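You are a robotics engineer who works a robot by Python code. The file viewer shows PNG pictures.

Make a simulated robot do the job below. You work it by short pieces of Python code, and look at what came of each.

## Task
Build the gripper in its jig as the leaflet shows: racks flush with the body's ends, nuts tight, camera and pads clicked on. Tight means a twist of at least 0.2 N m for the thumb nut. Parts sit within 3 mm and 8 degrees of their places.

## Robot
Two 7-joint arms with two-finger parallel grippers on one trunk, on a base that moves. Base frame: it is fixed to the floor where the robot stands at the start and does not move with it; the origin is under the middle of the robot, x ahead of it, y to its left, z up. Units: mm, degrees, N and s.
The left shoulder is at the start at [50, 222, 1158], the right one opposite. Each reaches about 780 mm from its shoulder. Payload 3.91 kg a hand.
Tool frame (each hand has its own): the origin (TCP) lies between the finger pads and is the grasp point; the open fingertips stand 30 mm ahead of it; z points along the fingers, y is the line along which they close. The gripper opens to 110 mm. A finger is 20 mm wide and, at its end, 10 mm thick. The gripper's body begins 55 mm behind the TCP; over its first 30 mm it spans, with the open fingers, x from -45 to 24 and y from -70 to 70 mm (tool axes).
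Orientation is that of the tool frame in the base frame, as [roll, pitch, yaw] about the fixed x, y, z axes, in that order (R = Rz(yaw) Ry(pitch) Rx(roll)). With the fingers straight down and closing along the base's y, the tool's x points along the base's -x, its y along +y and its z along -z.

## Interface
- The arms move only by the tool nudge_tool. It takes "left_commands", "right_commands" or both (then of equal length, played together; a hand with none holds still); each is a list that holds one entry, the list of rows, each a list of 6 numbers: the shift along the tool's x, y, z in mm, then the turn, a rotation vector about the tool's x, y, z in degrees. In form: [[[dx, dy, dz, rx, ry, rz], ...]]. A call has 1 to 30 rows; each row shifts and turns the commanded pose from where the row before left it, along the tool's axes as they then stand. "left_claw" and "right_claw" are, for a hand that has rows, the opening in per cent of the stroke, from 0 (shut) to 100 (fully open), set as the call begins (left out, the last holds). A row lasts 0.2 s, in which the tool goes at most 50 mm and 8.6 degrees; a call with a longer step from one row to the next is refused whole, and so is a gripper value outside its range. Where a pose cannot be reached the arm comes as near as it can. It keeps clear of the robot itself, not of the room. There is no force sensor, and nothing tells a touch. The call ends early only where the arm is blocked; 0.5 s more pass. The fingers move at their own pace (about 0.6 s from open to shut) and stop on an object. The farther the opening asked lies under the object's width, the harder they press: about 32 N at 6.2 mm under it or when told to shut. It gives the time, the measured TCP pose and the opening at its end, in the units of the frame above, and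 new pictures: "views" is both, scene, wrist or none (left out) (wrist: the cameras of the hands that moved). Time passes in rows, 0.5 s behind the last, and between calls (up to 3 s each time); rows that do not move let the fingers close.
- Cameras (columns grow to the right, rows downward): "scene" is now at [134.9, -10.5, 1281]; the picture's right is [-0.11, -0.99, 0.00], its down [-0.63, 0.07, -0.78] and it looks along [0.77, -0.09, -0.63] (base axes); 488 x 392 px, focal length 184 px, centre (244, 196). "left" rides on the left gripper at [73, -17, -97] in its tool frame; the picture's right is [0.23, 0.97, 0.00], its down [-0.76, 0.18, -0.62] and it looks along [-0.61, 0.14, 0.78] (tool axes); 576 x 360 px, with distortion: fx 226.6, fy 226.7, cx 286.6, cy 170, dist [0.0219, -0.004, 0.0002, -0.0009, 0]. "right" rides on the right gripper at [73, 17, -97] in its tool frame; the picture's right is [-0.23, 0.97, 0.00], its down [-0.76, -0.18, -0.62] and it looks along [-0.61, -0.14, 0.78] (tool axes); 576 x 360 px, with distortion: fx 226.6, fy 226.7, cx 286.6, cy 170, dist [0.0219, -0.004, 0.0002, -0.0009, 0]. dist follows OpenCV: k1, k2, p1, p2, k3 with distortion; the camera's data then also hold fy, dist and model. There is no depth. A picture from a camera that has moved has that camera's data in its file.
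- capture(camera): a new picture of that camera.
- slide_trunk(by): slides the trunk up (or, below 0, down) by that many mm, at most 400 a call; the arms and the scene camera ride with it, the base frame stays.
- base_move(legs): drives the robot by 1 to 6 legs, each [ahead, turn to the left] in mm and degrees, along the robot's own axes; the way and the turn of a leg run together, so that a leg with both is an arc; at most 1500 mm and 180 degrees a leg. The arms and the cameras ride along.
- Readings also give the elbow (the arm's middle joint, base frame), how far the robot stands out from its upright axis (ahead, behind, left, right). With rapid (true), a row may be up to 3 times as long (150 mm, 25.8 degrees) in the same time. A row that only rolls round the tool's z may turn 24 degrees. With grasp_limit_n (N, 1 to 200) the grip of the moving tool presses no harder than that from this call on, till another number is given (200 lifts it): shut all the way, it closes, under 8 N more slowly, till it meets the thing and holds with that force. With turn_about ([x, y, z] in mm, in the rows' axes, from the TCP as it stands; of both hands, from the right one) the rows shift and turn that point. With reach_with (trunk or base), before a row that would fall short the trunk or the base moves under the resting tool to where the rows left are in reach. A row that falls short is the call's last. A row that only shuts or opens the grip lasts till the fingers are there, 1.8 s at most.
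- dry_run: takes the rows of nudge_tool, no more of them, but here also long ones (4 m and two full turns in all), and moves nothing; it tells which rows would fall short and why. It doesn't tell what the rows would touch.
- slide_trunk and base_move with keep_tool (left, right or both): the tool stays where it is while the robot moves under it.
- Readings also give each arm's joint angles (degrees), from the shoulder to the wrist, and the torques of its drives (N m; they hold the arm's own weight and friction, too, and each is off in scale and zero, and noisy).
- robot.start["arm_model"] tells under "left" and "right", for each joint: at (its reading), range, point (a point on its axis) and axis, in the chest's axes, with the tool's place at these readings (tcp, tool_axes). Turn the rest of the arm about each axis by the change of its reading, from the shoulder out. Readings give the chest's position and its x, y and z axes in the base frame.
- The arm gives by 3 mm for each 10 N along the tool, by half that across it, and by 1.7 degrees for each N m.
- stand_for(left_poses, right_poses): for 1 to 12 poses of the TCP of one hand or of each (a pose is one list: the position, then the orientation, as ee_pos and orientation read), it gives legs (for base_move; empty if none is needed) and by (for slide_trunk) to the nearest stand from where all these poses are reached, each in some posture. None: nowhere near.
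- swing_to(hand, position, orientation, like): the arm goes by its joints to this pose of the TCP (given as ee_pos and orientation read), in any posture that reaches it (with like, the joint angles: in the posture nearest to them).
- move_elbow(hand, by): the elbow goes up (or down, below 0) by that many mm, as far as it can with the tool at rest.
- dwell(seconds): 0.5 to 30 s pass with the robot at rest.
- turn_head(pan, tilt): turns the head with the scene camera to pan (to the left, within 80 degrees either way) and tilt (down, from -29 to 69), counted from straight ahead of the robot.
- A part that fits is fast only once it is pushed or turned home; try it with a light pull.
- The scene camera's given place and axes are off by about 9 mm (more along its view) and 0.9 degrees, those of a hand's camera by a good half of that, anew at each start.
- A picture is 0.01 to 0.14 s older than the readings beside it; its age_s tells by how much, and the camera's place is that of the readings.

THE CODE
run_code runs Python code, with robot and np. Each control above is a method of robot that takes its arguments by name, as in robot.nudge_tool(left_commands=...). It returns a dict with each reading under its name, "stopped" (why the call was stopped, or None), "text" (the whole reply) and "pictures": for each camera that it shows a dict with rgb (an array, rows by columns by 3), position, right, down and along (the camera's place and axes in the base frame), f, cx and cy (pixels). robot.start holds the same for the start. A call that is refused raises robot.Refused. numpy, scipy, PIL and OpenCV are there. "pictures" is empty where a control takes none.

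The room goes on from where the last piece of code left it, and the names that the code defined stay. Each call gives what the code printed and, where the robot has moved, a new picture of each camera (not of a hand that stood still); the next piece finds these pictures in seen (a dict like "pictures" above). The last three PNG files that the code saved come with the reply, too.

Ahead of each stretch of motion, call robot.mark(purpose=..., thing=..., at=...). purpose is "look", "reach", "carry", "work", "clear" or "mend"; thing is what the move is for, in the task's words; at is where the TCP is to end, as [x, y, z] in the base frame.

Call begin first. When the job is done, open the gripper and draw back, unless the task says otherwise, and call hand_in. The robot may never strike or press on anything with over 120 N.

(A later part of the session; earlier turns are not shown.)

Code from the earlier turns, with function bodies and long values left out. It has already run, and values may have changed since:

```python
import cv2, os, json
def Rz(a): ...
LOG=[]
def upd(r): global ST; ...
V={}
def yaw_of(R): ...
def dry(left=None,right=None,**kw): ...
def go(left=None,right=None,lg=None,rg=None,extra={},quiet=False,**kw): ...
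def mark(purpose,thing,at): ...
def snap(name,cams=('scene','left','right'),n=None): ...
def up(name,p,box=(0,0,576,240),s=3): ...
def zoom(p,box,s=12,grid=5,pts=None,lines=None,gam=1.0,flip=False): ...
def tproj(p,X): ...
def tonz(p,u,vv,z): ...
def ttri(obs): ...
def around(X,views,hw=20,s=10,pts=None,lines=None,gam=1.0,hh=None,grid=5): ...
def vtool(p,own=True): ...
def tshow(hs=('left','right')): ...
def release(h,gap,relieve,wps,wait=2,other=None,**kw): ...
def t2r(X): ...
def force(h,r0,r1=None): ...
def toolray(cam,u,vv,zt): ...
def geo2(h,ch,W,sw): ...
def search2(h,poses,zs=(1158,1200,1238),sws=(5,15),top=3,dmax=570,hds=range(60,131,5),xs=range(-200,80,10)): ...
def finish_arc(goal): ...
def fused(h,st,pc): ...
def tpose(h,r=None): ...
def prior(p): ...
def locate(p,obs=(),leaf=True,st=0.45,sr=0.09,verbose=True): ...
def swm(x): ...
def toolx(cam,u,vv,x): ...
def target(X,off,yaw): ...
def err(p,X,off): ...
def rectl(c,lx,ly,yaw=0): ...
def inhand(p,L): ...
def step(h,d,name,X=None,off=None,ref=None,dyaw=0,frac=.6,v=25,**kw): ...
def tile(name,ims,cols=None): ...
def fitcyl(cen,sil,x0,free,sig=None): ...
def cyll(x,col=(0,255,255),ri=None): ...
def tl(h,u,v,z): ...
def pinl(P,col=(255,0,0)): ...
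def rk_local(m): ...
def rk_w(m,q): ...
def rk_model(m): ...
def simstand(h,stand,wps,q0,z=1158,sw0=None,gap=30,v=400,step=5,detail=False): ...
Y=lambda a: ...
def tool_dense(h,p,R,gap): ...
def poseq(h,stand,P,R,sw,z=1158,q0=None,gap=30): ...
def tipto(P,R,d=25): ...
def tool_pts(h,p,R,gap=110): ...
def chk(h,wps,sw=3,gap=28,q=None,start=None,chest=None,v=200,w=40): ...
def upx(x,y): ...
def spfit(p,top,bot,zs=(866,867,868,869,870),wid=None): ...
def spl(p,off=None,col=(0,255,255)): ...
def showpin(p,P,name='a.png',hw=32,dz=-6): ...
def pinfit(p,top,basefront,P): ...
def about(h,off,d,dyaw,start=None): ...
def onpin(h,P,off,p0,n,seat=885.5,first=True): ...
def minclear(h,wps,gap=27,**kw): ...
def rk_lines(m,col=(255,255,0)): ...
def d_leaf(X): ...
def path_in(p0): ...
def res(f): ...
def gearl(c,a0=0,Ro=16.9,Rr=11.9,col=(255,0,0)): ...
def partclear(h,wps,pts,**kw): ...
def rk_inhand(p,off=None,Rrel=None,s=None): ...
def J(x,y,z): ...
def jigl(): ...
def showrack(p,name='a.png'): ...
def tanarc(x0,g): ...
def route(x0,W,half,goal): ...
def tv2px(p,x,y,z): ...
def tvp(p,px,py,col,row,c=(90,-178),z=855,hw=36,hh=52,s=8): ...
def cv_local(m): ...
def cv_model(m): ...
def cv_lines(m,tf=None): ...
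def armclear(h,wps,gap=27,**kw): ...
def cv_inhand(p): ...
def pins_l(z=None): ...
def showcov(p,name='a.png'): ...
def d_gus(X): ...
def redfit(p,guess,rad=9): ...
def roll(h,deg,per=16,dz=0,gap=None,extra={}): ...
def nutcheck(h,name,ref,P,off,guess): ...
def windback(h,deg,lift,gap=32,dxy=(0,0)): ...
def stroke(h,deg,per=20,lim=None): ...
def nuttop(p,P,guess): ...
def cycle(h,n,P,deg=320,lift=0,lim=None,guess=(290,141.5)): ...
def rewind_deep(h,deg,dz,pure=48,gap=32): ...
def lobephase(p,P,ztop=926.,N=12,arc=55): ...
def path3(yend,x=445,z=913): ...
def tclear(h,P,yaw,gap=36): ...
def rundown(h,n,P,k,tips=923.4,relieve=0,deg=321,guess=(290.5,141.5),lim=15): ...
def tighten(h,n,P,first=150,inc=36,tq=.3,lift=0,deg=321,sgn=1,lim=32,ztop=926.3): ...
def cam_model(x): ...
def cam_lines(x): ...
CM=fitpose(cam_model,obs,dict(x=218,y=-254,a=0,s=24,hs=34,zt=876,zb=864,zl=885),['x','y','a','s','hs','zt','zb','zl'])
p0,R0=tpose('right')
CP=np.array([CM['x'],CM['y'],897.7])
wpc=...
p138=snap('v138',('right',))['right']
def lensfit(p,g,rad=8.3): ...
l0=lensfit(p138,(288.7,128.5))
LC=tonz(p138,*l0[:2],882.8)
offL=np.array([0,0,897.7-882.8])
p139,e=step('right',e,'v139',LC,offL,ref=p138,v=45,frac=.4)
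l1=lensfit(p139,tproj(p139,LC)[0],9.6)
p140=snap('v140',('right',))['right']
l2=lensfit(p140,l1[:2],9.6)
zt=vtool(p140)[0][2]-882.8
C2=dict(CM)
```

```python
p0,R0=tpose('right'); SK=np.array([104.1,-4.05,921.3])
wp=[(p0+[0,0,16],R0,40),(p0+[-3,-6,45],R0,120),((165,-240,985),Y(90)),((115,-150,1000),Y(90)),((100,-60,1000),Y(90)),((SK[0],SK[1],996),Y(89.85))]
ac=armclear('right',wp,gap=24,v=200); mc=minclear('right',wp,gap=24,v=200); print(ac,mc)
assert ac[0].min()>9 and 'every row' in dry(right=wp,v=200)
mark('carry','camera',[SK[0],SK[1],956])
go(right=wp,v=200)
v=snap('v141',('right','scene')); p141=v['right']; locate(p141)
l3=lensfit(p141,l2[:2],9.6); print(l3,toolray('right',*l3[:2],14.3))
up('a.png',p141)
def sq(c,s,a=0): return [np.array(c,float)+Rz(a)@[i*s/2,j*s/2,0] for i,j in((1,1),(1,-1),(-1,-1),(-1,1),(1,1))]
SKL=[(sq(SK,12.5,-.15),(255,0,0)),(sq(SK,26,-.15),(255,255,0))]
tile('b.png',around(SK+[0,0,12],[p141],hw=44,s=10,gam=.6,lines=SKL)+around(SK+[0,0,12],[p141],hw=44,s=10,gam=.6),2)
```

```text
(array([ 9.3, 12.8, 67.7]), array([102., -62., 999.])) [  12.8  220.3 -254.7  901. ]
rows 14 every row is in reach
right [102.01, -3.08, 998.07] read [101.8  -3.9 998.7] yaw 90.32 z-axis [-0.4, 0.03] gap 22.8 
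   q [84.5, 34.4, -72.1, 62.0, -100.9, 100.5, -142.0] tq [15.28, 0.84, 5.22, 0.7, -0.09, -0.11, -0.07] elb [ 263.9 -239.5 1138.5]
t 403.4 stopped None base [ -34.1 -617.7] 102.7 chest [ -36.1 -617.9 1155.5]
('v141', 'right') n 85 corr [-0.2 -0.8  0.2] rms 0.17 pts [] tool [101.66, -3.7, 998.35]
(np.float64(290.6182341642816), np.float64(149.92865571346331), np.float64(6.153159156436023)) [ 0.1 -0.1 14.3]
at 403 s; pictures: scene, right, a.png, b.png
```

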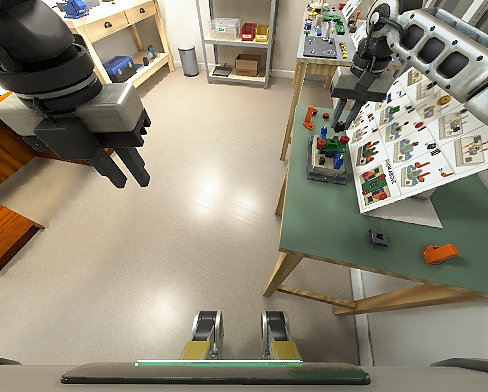

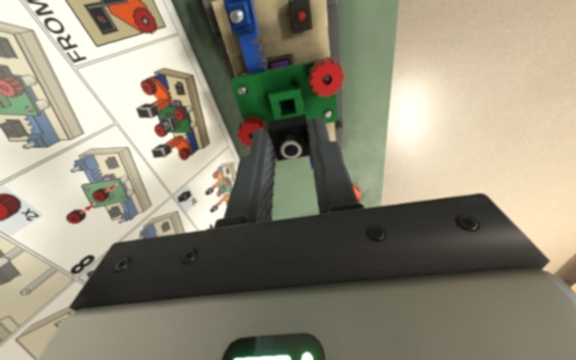

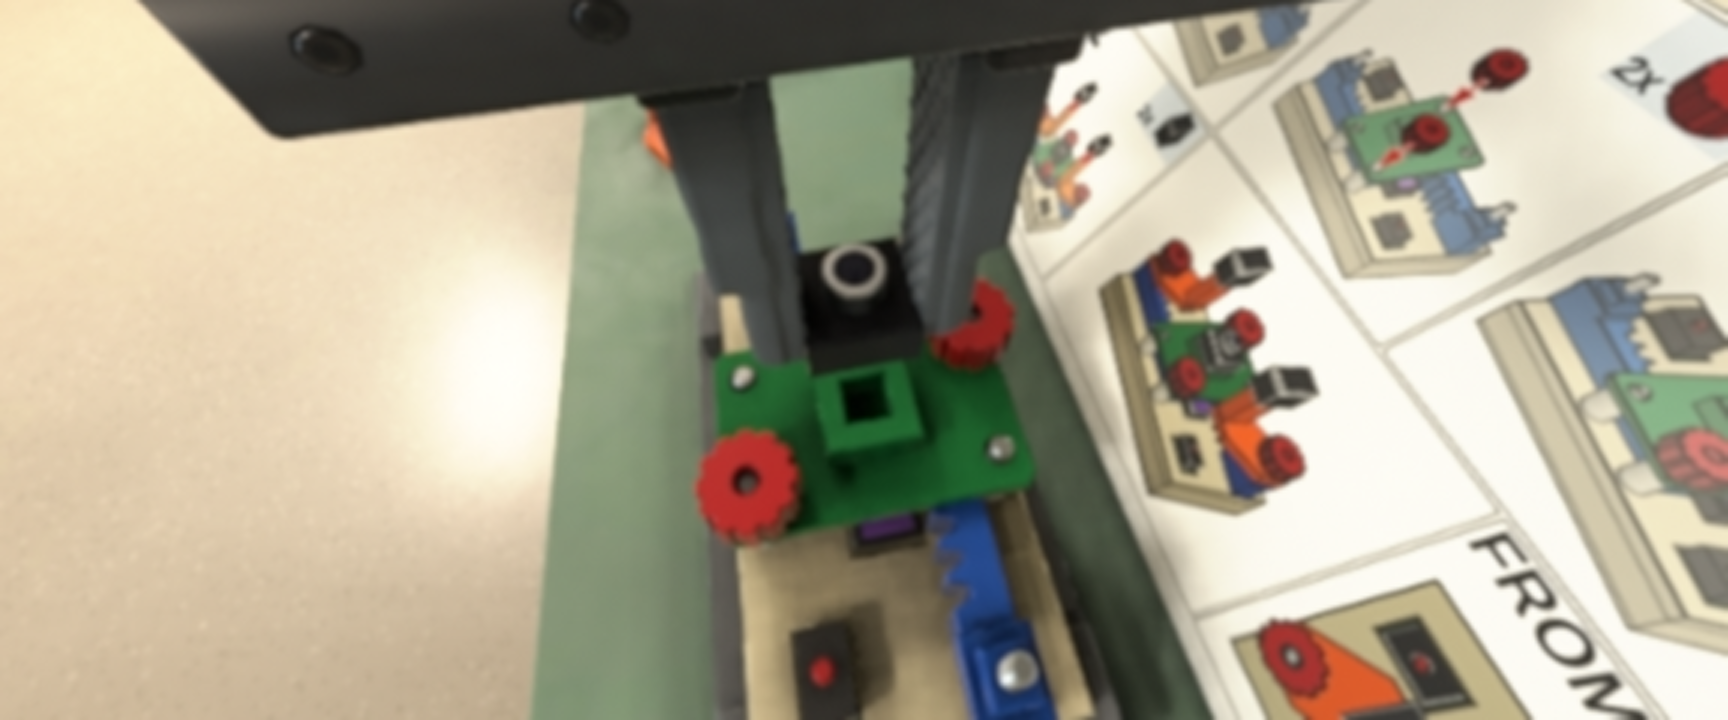

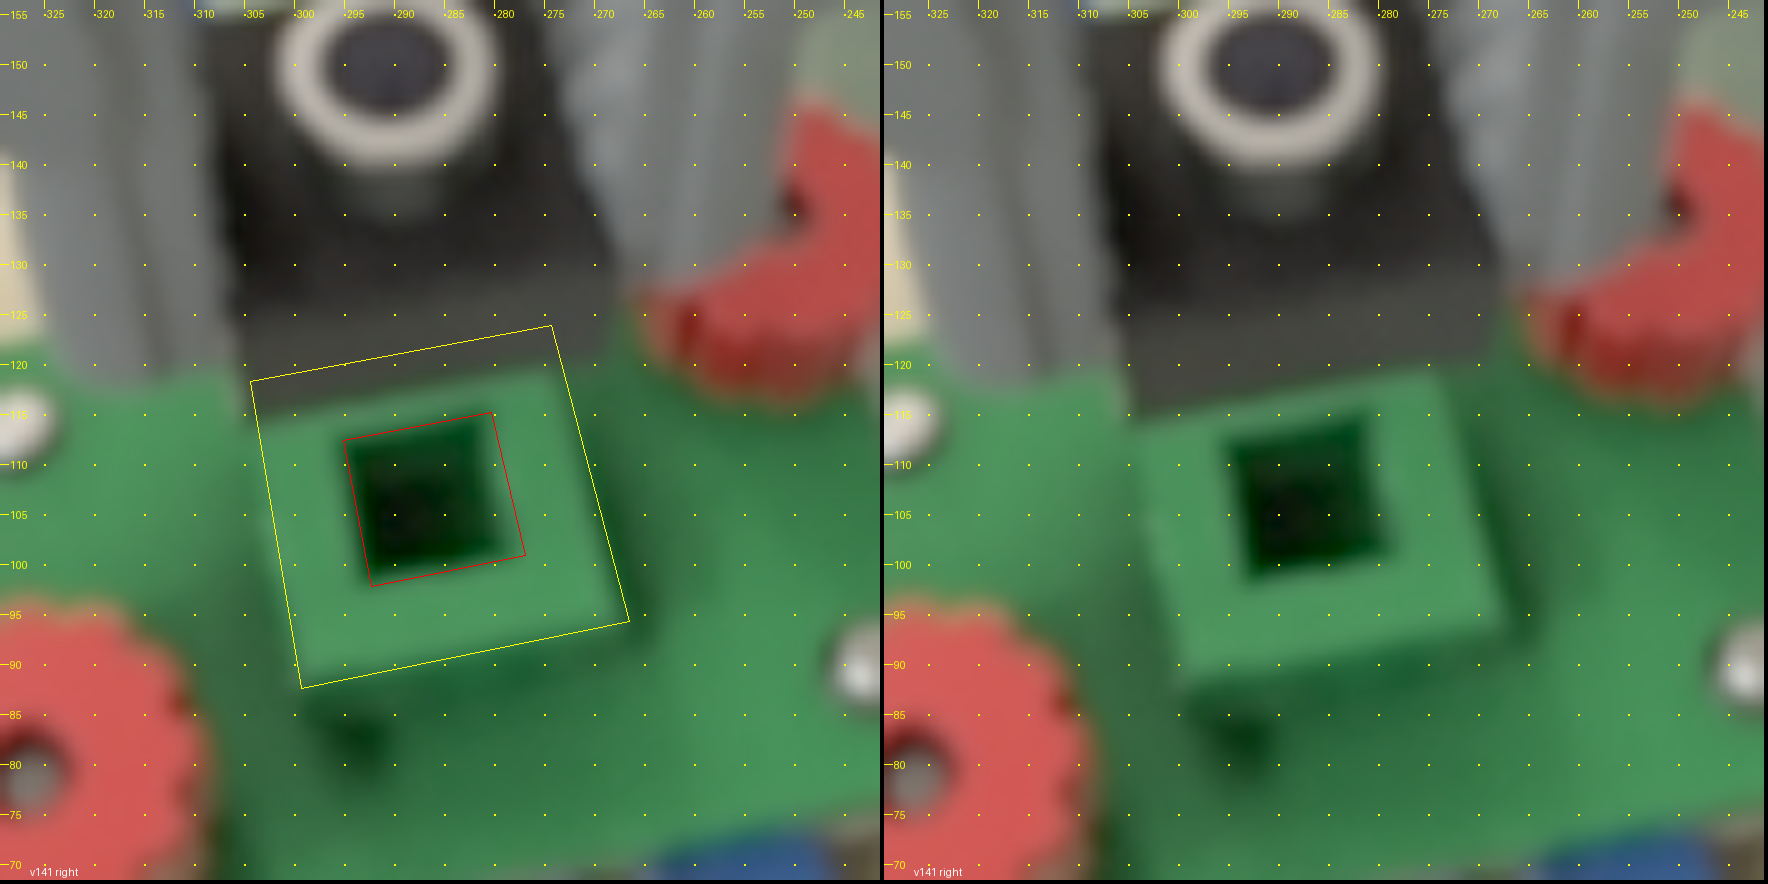

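```python
def sockfit(p,c,z=921.3):
    g=np.arange(-9,9.01,.1); X,Yy=np.meshgrid(c[0]+g,c[1]+g,indexing='ij'); uv=tproj(p,np.c_[X.ravel(),Yy.ravel(),np.full(X.size,z)]).astype(np.float32)
    a=cv2.remap(p['rgb'][...,1].astype(np.float32),uv[:,0].reshape(X.shape),uv[:,1].reshape(X.shape),cv2.INTER_CUBIC); out=[]
    for pr in (a[:,55:126].mean(1),a[55:126].mean(0)):
        d=np.gradient(pr); i0=np.argmin(d[:70]); i1=110+np.argmax(d[110:]); out.append(((g[i0]+g[i1])/2,g[i1]-g[i0]))
    return np.round([c[0]+out[0][0],c[1]+out[1][0],out[0][1],out[1][1]],2)
for n in (103,108,117,119,124,125,126,127,137,141): print(n,sockfit(V['v%d'%n]['right'],SK))
```

```text
103 [103.   -4.1  11.4  12.5]
108 [104.8  -3.8  12.1  12.6]
117 [104.5  -4.4  12.6  11.9]
119 [104.8  -3.9  12.3  12.1]
124 [104.5  -4.7  12.3  11.8]
125 [104.3  -4.7  12.5  11.8]
126 [104.6  -4.5  12.6  12.4]
127 [104.2  -4.5  12.7  12.2]
137 [104.   -2.8  12.2  12. ]
141 [103.2  -4.   11.7  12. ]
at 403 s; pictures: none, as the robot has not moved
```

```python
SK=np.array([103.8,-4.15,921.3]); offC=np.array([0.1,-0.1,34.5])
e=err(p141,SK,offC); ya=yaw_of(vtool(p141)[1])
p142,e=step('right',e+[0,0,12],'v142',SK,offC,ref=p141,v=50,frac=.6,dyaw=89.85-ya)
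SKL=[(sq(SK,12.5,-.15),(255,0,0)),(sq(SK,26,-.15),(255,255,0)),(sq(SK-[0,0,10.3],26,-.15),(255,255,0))]
tile('b.png',around(SK+[0,0,8],[p142],hw=44,s=10,gam=.6,lines=SKL)+around(SK+[0,0,8],[p142],hw=44,s=10,gam=.6),2)
```

```text
part at [101.52, -3.72, 963.85] yaw 90.37 error [2.28, -0.43, -42.55]
right [104.58, -4.8, 965.52] read [105.1  -5.7 966.4] yaw 89.86 z-axis [-0.44, 0.02] gap 22.8 
   q [81.2, 35.4, -72.8, 63.3, -101.7, 97.1, -141.3] tq [15.12, 0.52, 4.95, 0.66, 0.05, 0.32, -0.02] elb [ 267.6 -246.  1122.3]
t 404.9 stopped None base [ -34.1 -617.7] 102.7 chest [ -36.2 -617.8 1155.5]
('v142', 'right') n 66 corr [-0.  -0.6  0.9] rms 0.14 pts [] tool [104.54, -5.4, 966.43]
part at [104.42, -5.44, 931.93] yaw 89.84 error [-0.62, 1.29, -10.63]
force ([-0.7, 2.3, -0.3], 0.05)
at 405 s; pictures: scene, right, b.png
```

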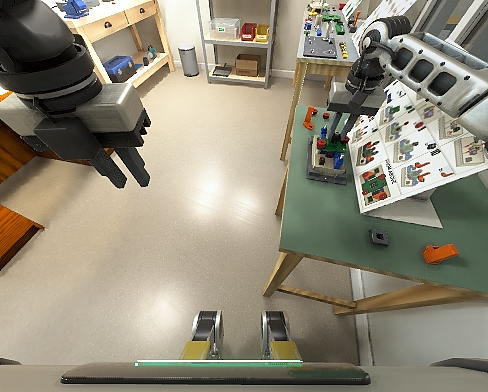

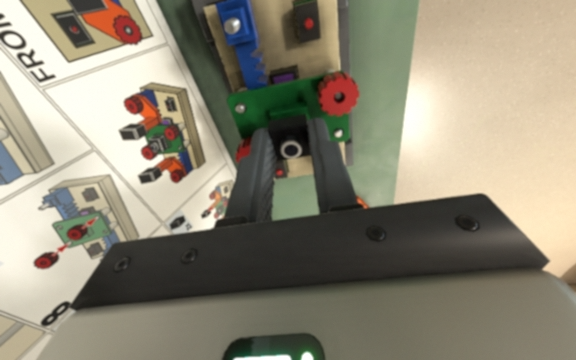

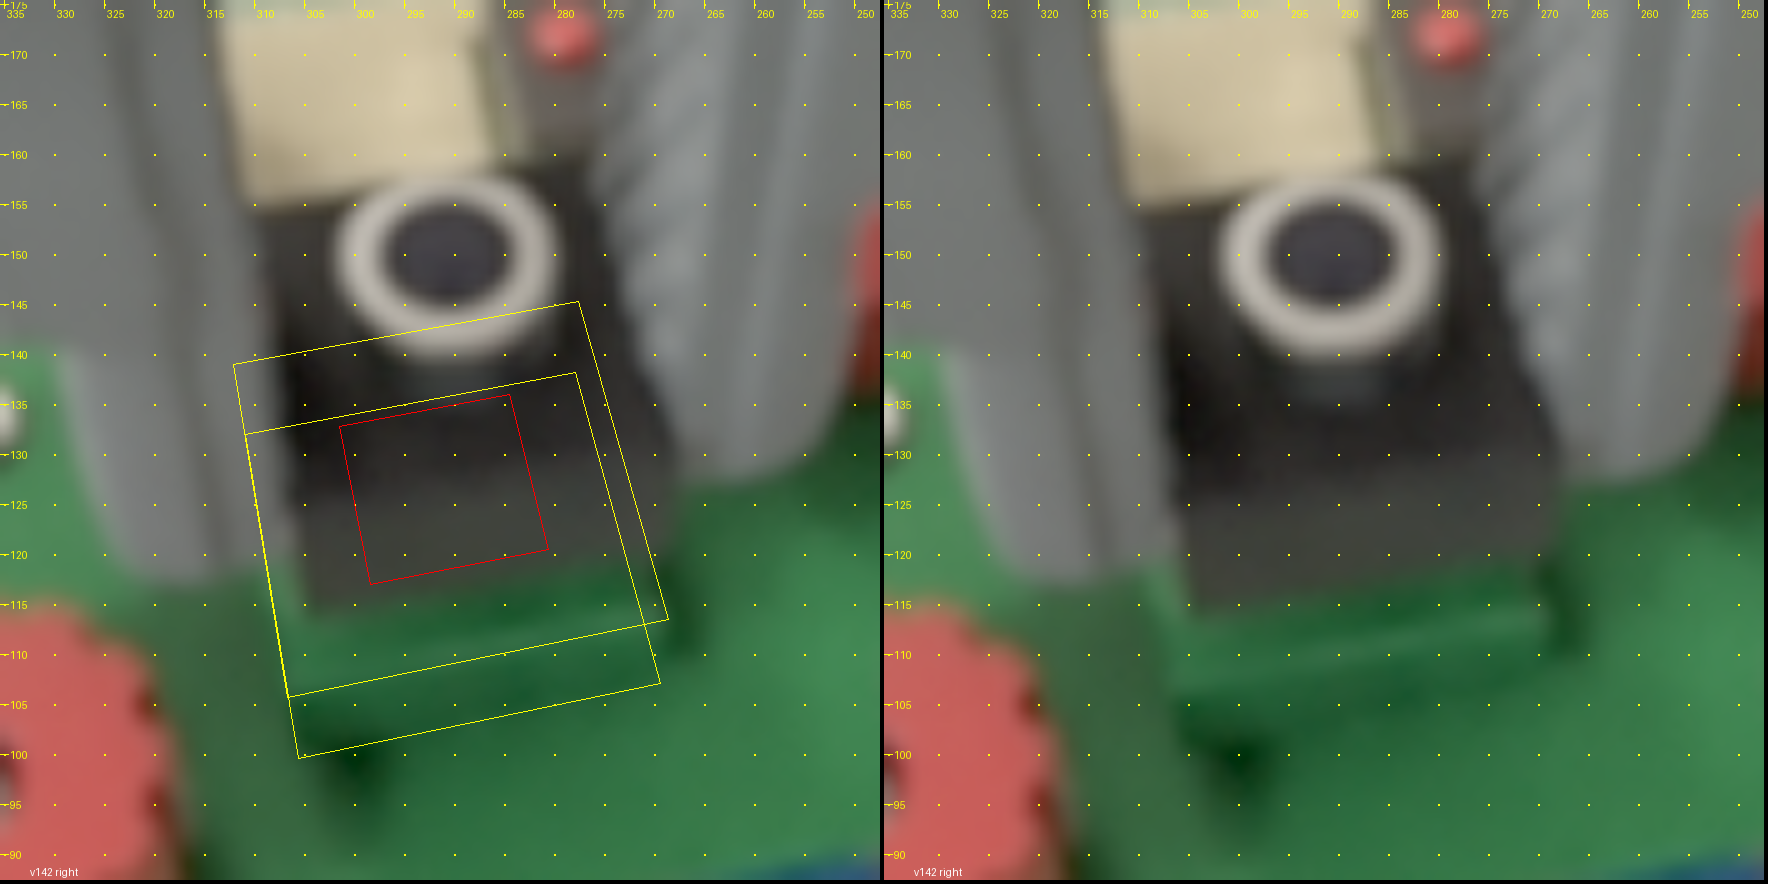

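```python
p143,e=step('right',[e[0]-.1,e[1]+.3,-5],'v143',SK,offC,ref=p141,v=20,frac=.0)
print(lensfit(p143,l2[:2],9.6))
```

```text
right [104.61, -3.29, 963.07] read [105.6  -3.9 963.6] yaw 89.74 z-axis [-0.41, 0.15] gap 22.8 
   q [81.1, 35.0, -72.9, 62.7, -101.9, 96.8, -141.5] tq [13.56, -0.83, 4.38, 0.93, 0.24, -0.19, 0.07] elb [ 270.9 -243.  1124.4]
t 405.9 stopped None base [ -34.1 -617.7] 102.7 chest [ -36.1 -618.1 1155.5]
('v143', 'right') n 63 corr [-0.5 -0.7  1.3] rms 0.13 pts [] tool [104.0, -4.0, 964.4]
part at [103.88, -3.97, 929.9] yaw 89.83 error [-0.08, -0.18, -8.6]
force ([2.0, 0.9, 3.4], 0.14)
(np.float64(290.6139023206855), np.float64(149.93427122909162), np.float64(6.1586981370643565))
at 406 s; pictures: scene
```

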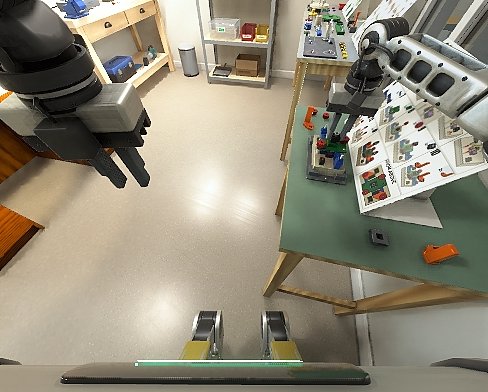

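```python
p144,e=step('right',[.7,.1,0],'v144',SK,offC,ref=p141,v=8)
print(lensfit(p144,l2[:2],9.6))
```

```text
right [104.7, -3.32, 962.83] read [105.5  -3.9 963.3] yaw 89.77 z-axis [-0.34, 0.13] gap 22.8 
   q [81.1, 35.0, -72.9, 62.6, -101.9, 96.8, -141.5] tq [13.12, 0.62, 4.51, 0.87, 0.21, -0.3, -0.01] elb [ 270.9 -243.  1124.4]
t 406.4 stopped None base [ -34.1 -617.7] 102.7 chest [ -36.  -618.2 1155.5]
('v144', 'right') n 65 corr [-0.7 -0.8  1.4] rms 0.17 pts [] tool [103.87, -4.12, 964.18]
part at [103.78, -4.1, 929.68] yaw 89.84 error [0.02, -0.05, -8.38]
force ([1.7, 0.2, 3.9], 0.06)
(np.float64(290.6109010208611), np.float64(149.9325842466455), np.float64(6.1496621353949985))
at 406 s; pictures: scene
```

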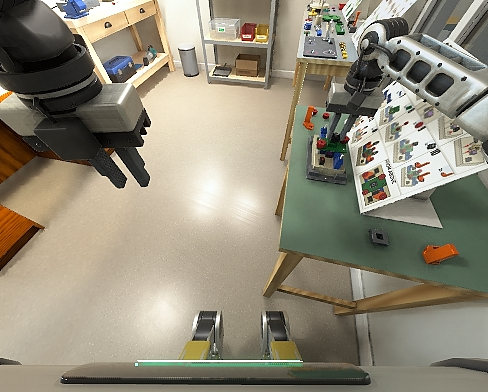

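```python
tp,tR=vtool(p144); blk=lambda z,s=23.4:[tp+tR@[0.1+i*s/2,-.1+j*s/2,z] for i,j in((1,1),(1,-1),(-1,-1),(-1,1),(1,1))]
L2=SKL+[(blk(34.5),(0,255,255)),(blk(23),(0,255,255))]
tile('b.png',around(SK+[0,0,4],[p144],hw=36,s=13,gam=.55,lines=L2)+around(SK+[0,0,4],[p144],hw=36,s=13,gam=.55),2)
for l in LOG[-4:]: print(l['time_s'],l['right_joint torques'],l['right_joint angles'])
s=snap('v144s',('scene',))['scene']; locate(s)
tile('a.png',around([218,-254,862],[s],hw=18,s=22,gam=.6,lines=[(sq([218.5,-254,862.6],32),(255,0,0)),(sq([218.5,-254,862.6],12.5),(255,0,0))])+around(SK,[s],hw=18,s=22,gam=.6),2)
```

```text
403.4 [15.28, 0.84, 5.22, 0.7, -0.09, -0.11, -0.07] [84.5, 34.4, -72.1, 62.0, -100.9, 100.5, -142.0]
404.9 [15.12, 0.52, 4.95, 0.66, 0.05, 0.32, -0.02] [81.2, 35.4, -72.8, 63.3, -101.7, 97.1, -141.3]
405.9 [13.56, -0.83, 4.38, 0.93, 0.24, -0.19, 0.07] [81.1, 35.0, -72.9, 62.7, -101.9, 96.8, -141.5]
406.4 [13.12, 0.62, 4.51, 0.87, 0.21, -0.3, -0.01] [81.1, 35.0, -72.9, 62.6, -101.9, 96.8, -141.5]
('v144s', 'scene') n 70 corr [-0.1  1.6 -0.3] rms 0.14 pts [] tool
at 406 s; pictures: b.png, a.png
```

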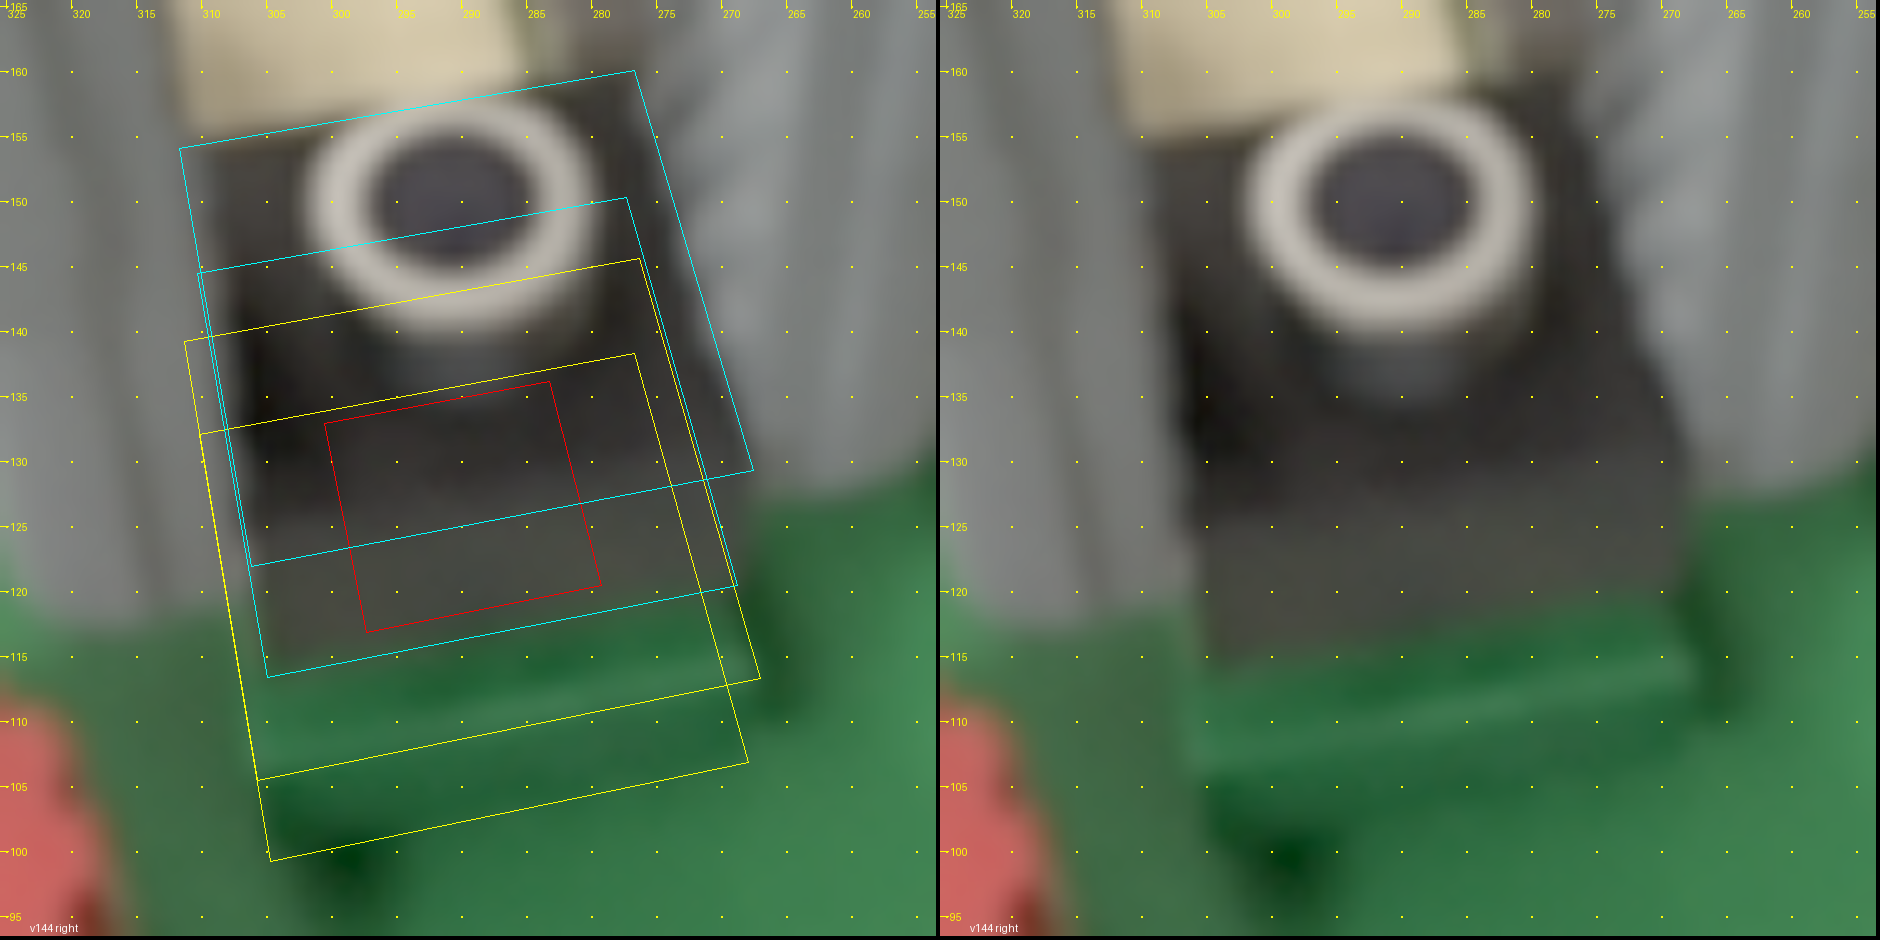

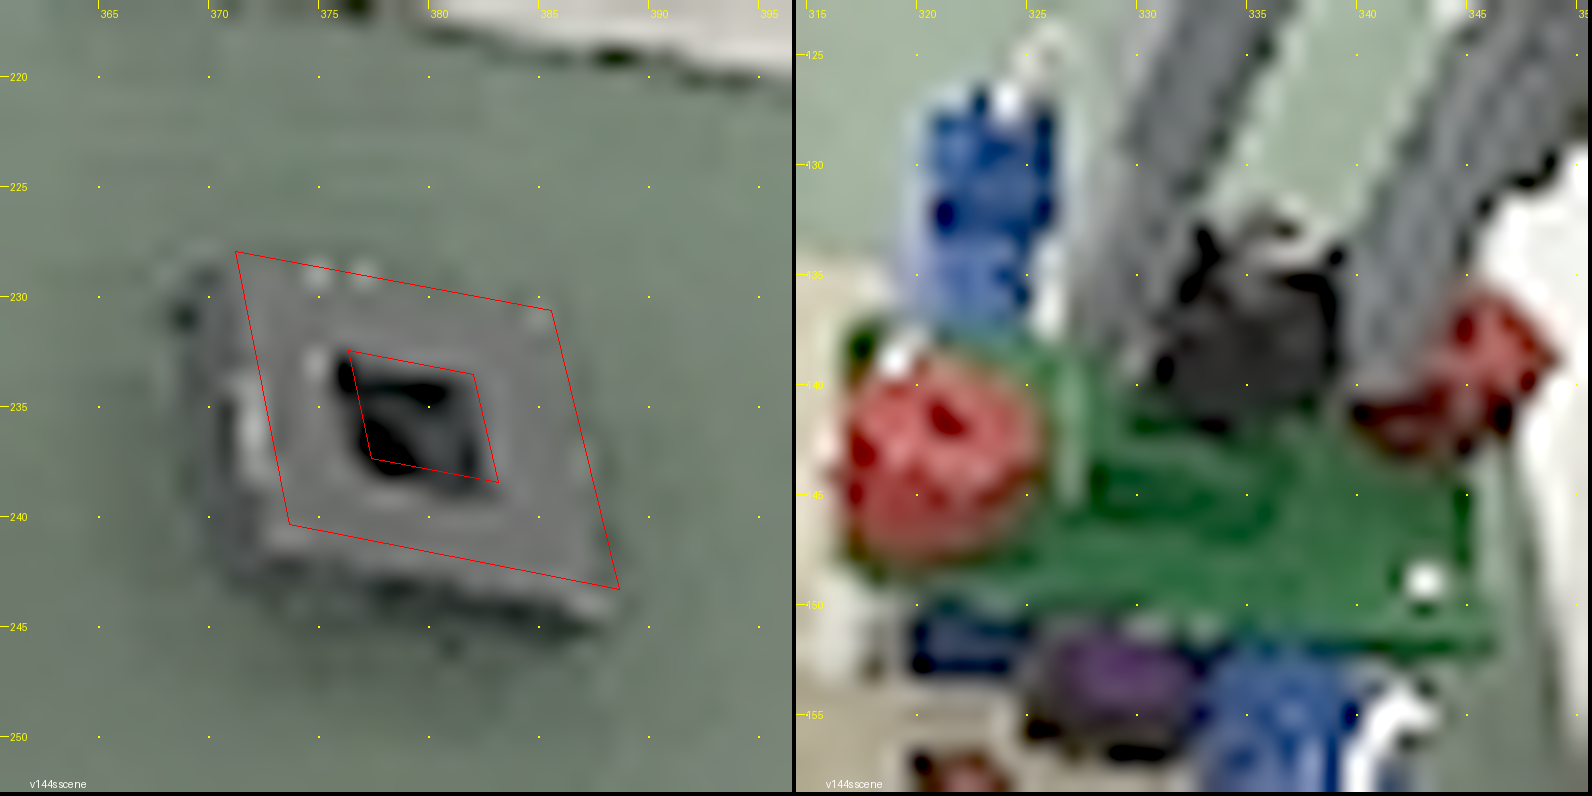

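```python
mark('work','camera',[SK[0],SK[1],955.8])
p145,e=step('right',[0,0,-4],'v145',SK,offC,ref=p141,v=15)
print(lensfit(p145,l2[:2],9.6))
```

```text
right [104.23, -3.83, 961.81] read [105.1  -4.1 962.1] yaw 89.81 z-axis [-0.41, 0.12] gap 22.8 
   q [80.9, 35.0, -72.9, 62.6, -101.9, 96.5, -141.6] tq [11.43, 0.43, 3.71, 0.54, 0.08, -0.36, 0.01] elb [ 269.6 -241.8 1120.7]
t 407.2 stopped None base [ -34.1 -617.7] 102.7 chest [ -35.9 -619.5 1156.1]
('v145', 'right') n 64 corr [-0.2 -0.2  0.7] rms 0.14 pts [] tool [103.94, -4.03, 962.51]
part at [103.79, -4.0, 928.01] yaw 89.82 error [0.01, -0.15, -6.71]
force ([1.6, -0.5, 7.3], 0.08)
(np.float64(290.61509713517825), np.float64(149.92958478173577), np.float64(6.152107757463779))
at 407 s; pictures: scene
```

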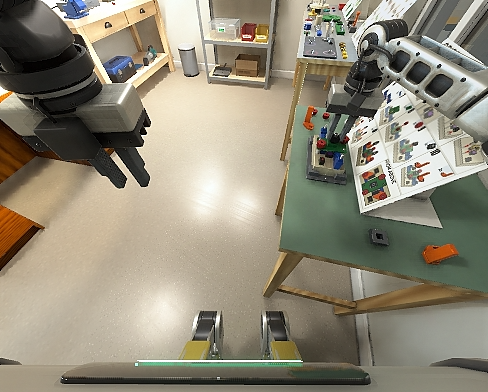

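```python
p146,e=step('right',[0,0,-8],'v146',SK,offC,ref=p141,v=18)
print(lensfit(p146,l2[:2],9.6))
```

```text
right [104.35, -3.43, 956.5] read [104.9  -4.9 957.3] yaw 89.80 z-axis [-0.27, 0.22] gap 22.8 
   q [80.4, 34.8, -73.1, 62.1, -102.2, 95.9, -141.8] tq [9.76, -0.26, 2.35, 0.24, 0.0, -0.55, -0.01] elb [ 267.7 -242.1 1117. ]
t 408.2 stopped None base [ -34.1 -617.7] 102.7 chest [ -36.  -619.6 1155.4]
('v146', 'right') n 65 corr [-0.4 -0.6  0.9] rms 0.16 pts [] tool [103.84, -4.04, 957.39]
part at [103.73, -4.0, 922.89] yaw 89.81 error [0.07, -0.15, -1.59]
force ([1.9, -1.5, 11.8], 0.06)
(np.float64(290.6106973229706), np.float64(149.9403605354059), np.float64(6.148611252005628))
at 408 s; pictures: scene, right
```

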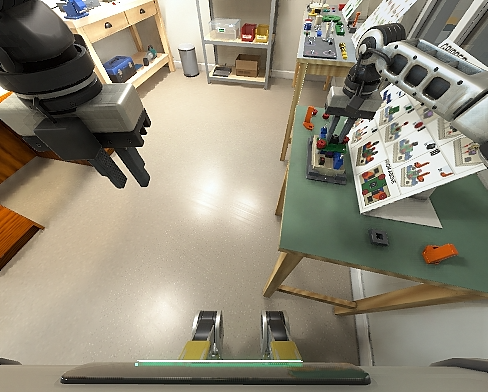

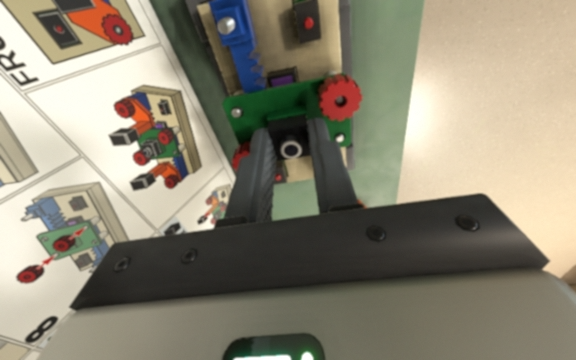

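```python
p147,e=step('right',[0,0,-6],'v147',SK,offC,ref=p141,v=18)
print(lensfit(p147,l2[:2],9.6))
tile('b.png',around(SK+[0,0,4],[p146,p147],hw=36,s=13,gam=.55),2)
```

```text
right [104.4, -3.98, 956.63] read [104.8  -5.1 957.2] yaw 89.81 z-axis [-0.32, 0.47] gap 22.8 
   q [80.3, 35.0, -73.1, 62.5, -102.3, 95.7, -141.7] tq [3.26, -0.83, 0.18, -0.14, 0.22, -0.84, -0.01] elb [ 268.2 -242.5 1120.6]
t 409.2 stopped None base [ -34.1 -617.7] 102.7 chest [ -36.  -620.1 1155.4]
('v147', 'right') n 63 corr [-0.4 -0.3  0.7] rms 0.15 pts [] tool [103.86, -4.33, 957.28]
part at [103.72, -4.1, 922.78] yaw 89.83 error [0.08, -0.05, -1.48]
force ([3.8, -2.2, 23.2], 0.06)
(np.float64(290.61411886607584), np.float64(149.94777506222619), np.float64(6.142762681153549))
at 409 s; pictures: scene, b.png
```

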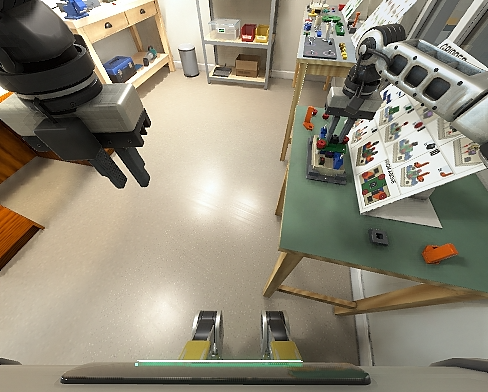

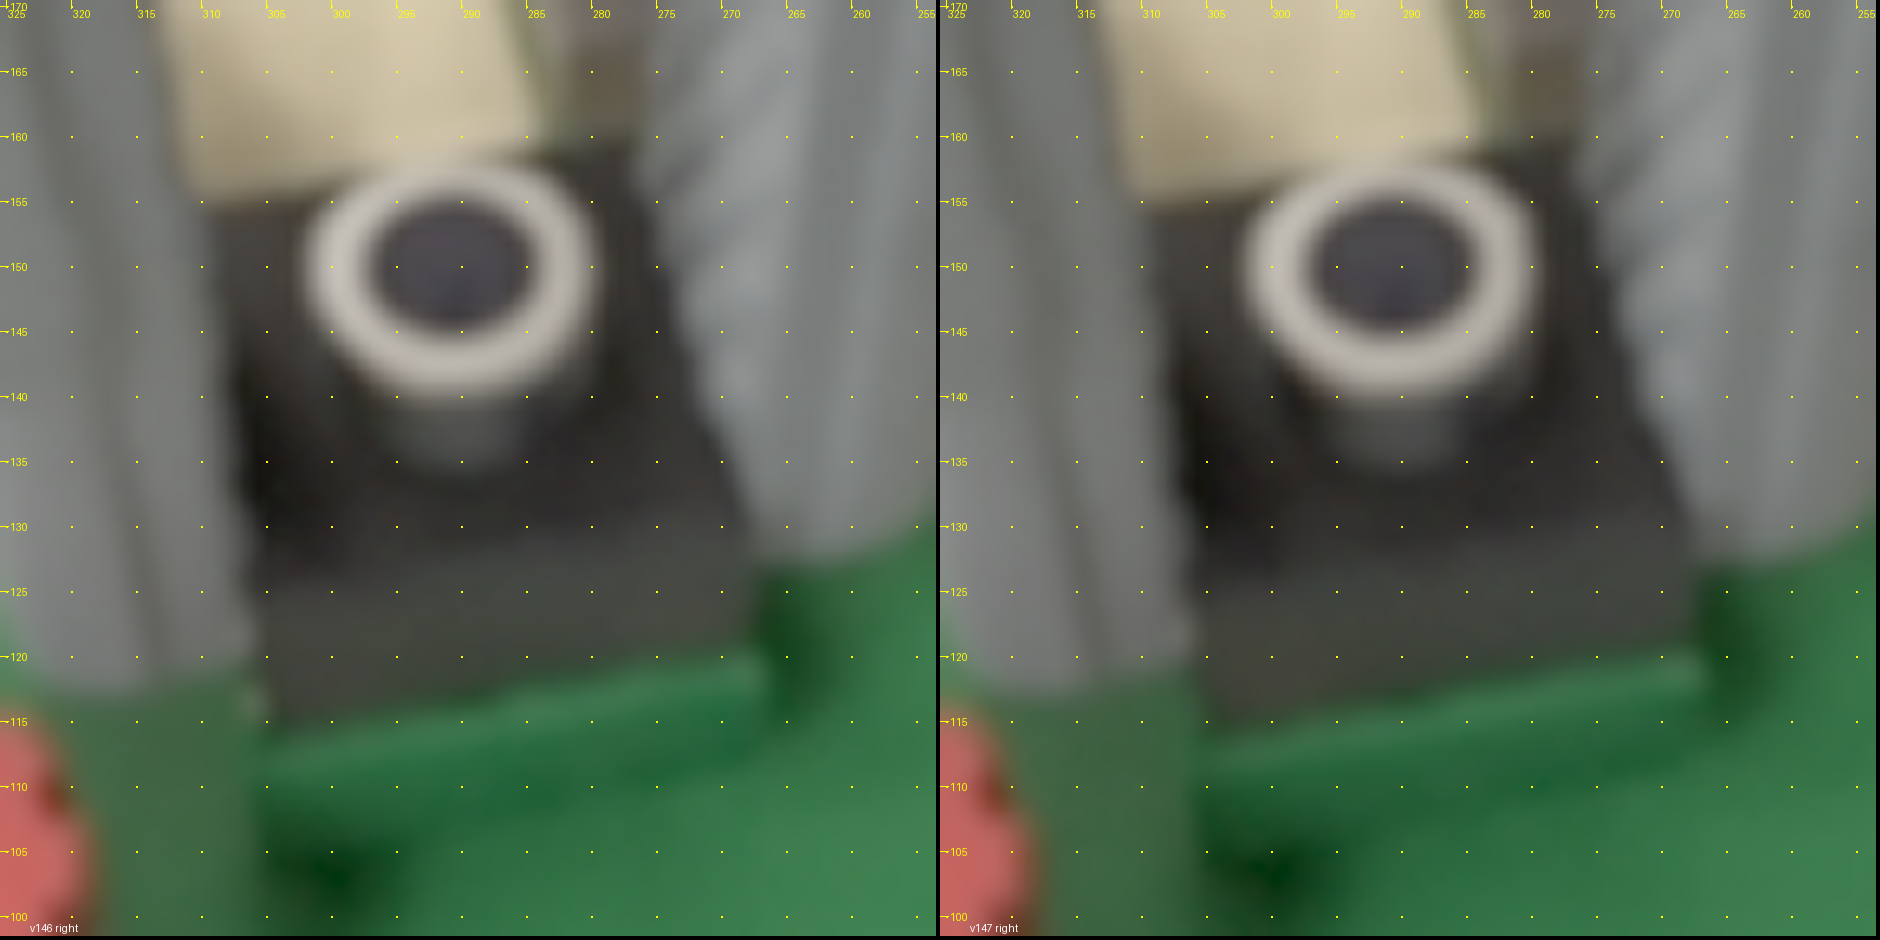

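```python
p148,e=step('right',[0,0,18.5],'v148',SK,offC,ref=p141,v=35)
print(lensfit(p148,l2[:2],9.6))
tile('b.png',around(SK+[0,0,4],[p147,p148],hw=36,s=13,gam=.55),2)
```

```text
right [105.56, -3.46, 959.4] read [105.4  -4.2 959.6] yaw 89.81 z-axis [-0.39, -0.1] gap 22.8 
   q [80.8, 35.2, -73.1, 62.7, -101.8, 96.5, -141.6] tq [18.62, 1.04, 6.77, 1.32, 0.06, 0.0, 0.01] elb [ 268.  -244.3 1119.3]
t 410.6 stopped None base [ -34.1 -617.7] 102.7 chest [ -35.2 -618.5 1154.2]
('v148', 'right') n 63 corr [-0.9 -0.6  1.2] rms 0.14 pts [] tool [104.57, -4.04, 960.6]
part at [104.41, -4.15, 926.1] yaw 89.83 error [-0.61, -0.0, -4.8]
force ([0.2, 1.0, -6.6], 0.08)
(np.float64(290.62390937221664), np.float64(149.951938669093), np.float64(6.145031065800014))
at 411 s; pictures: scene, right, b.png
```

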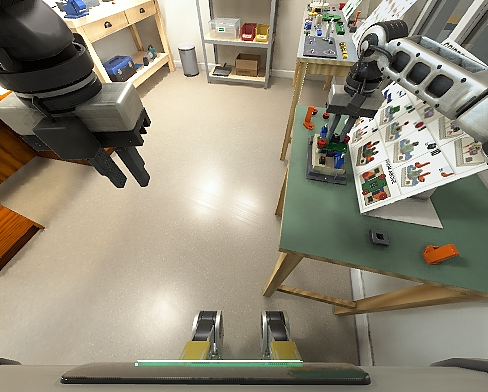

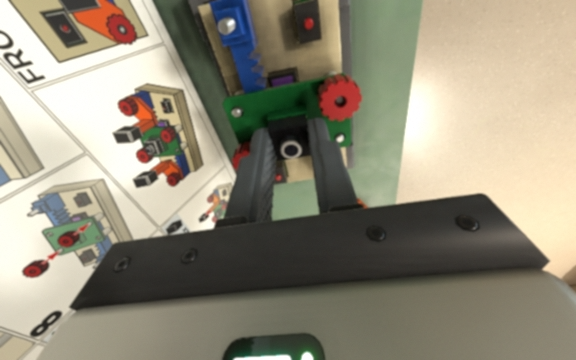

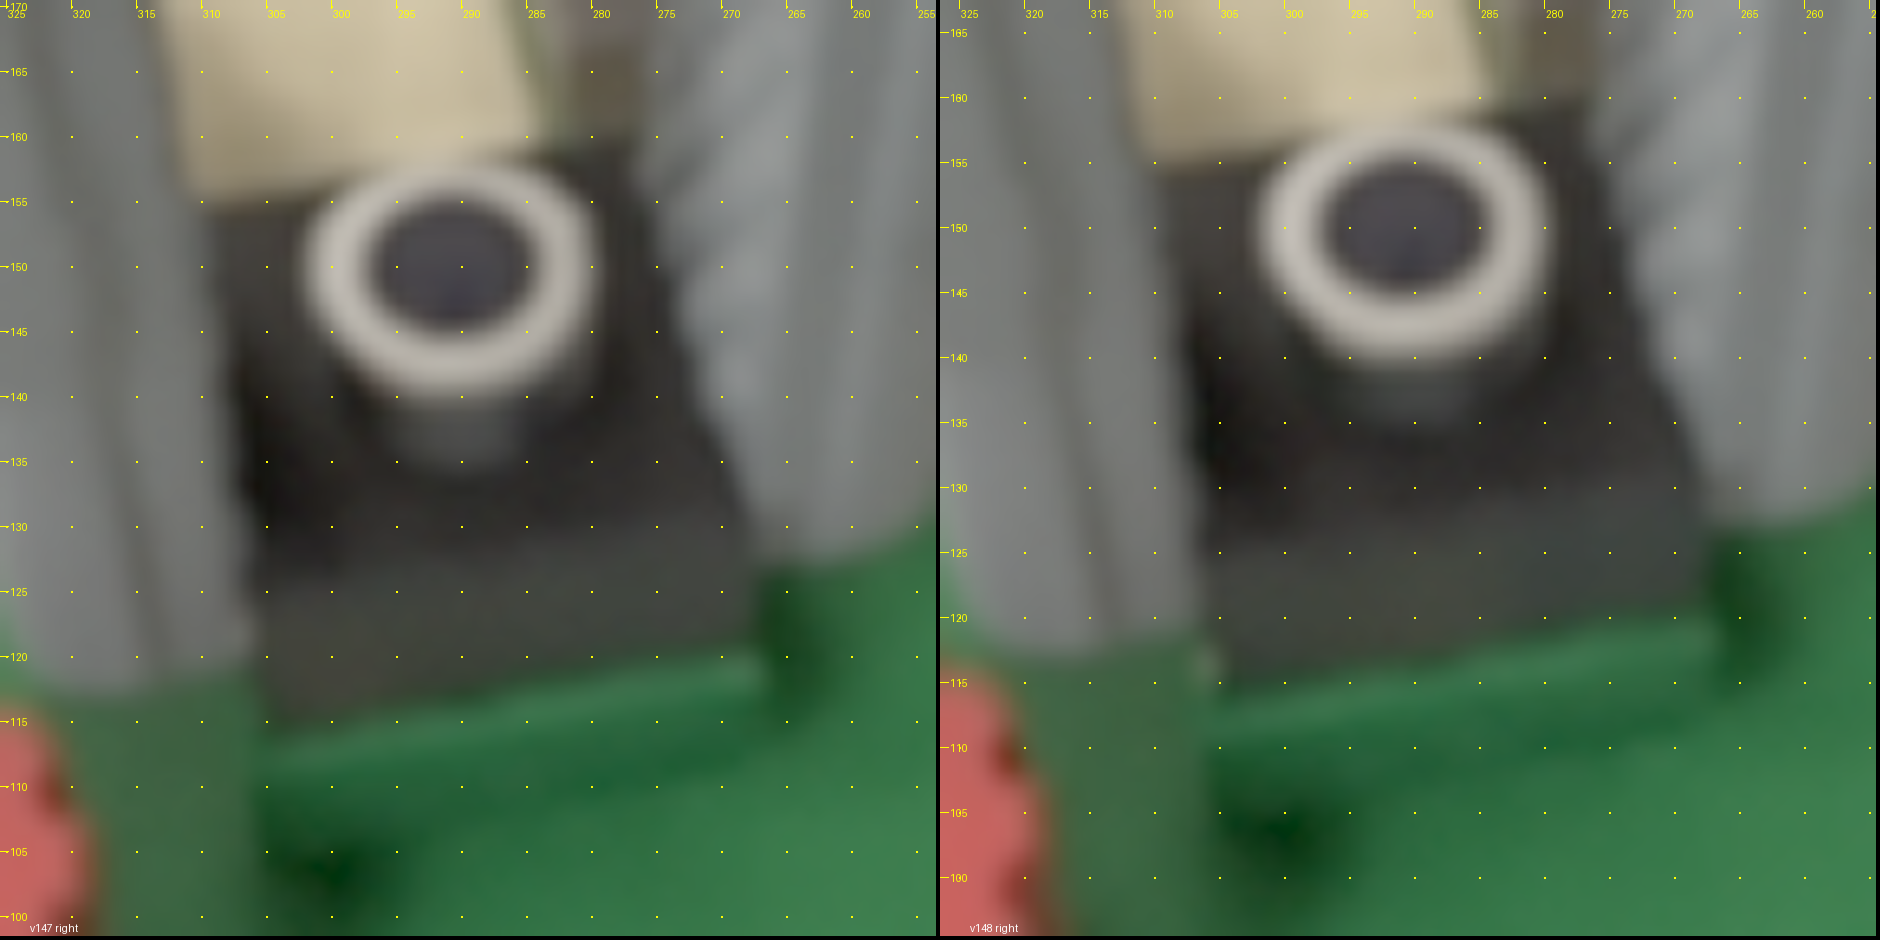

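```python
tile('a.png',[zoom(p,(170,0,400,200),s=4,grid=20,flip=True,gam=.8) for p in (p146,p148)],2)
pts={'FRnut':[70.7,-21,926.2],'BRpin':[137.6,-21.2,912],'FLpin':[70.6,12.8,912],'stud':[123.1,-69.8,931]}
ims=[]
for k,X in pts.items(): ims+=around(X,[p146,p148],hw=15,s=15,pts=[X])
tile('b.png',ims,4)
```

```text
at 411 s; pictures: a.png, b.png
```

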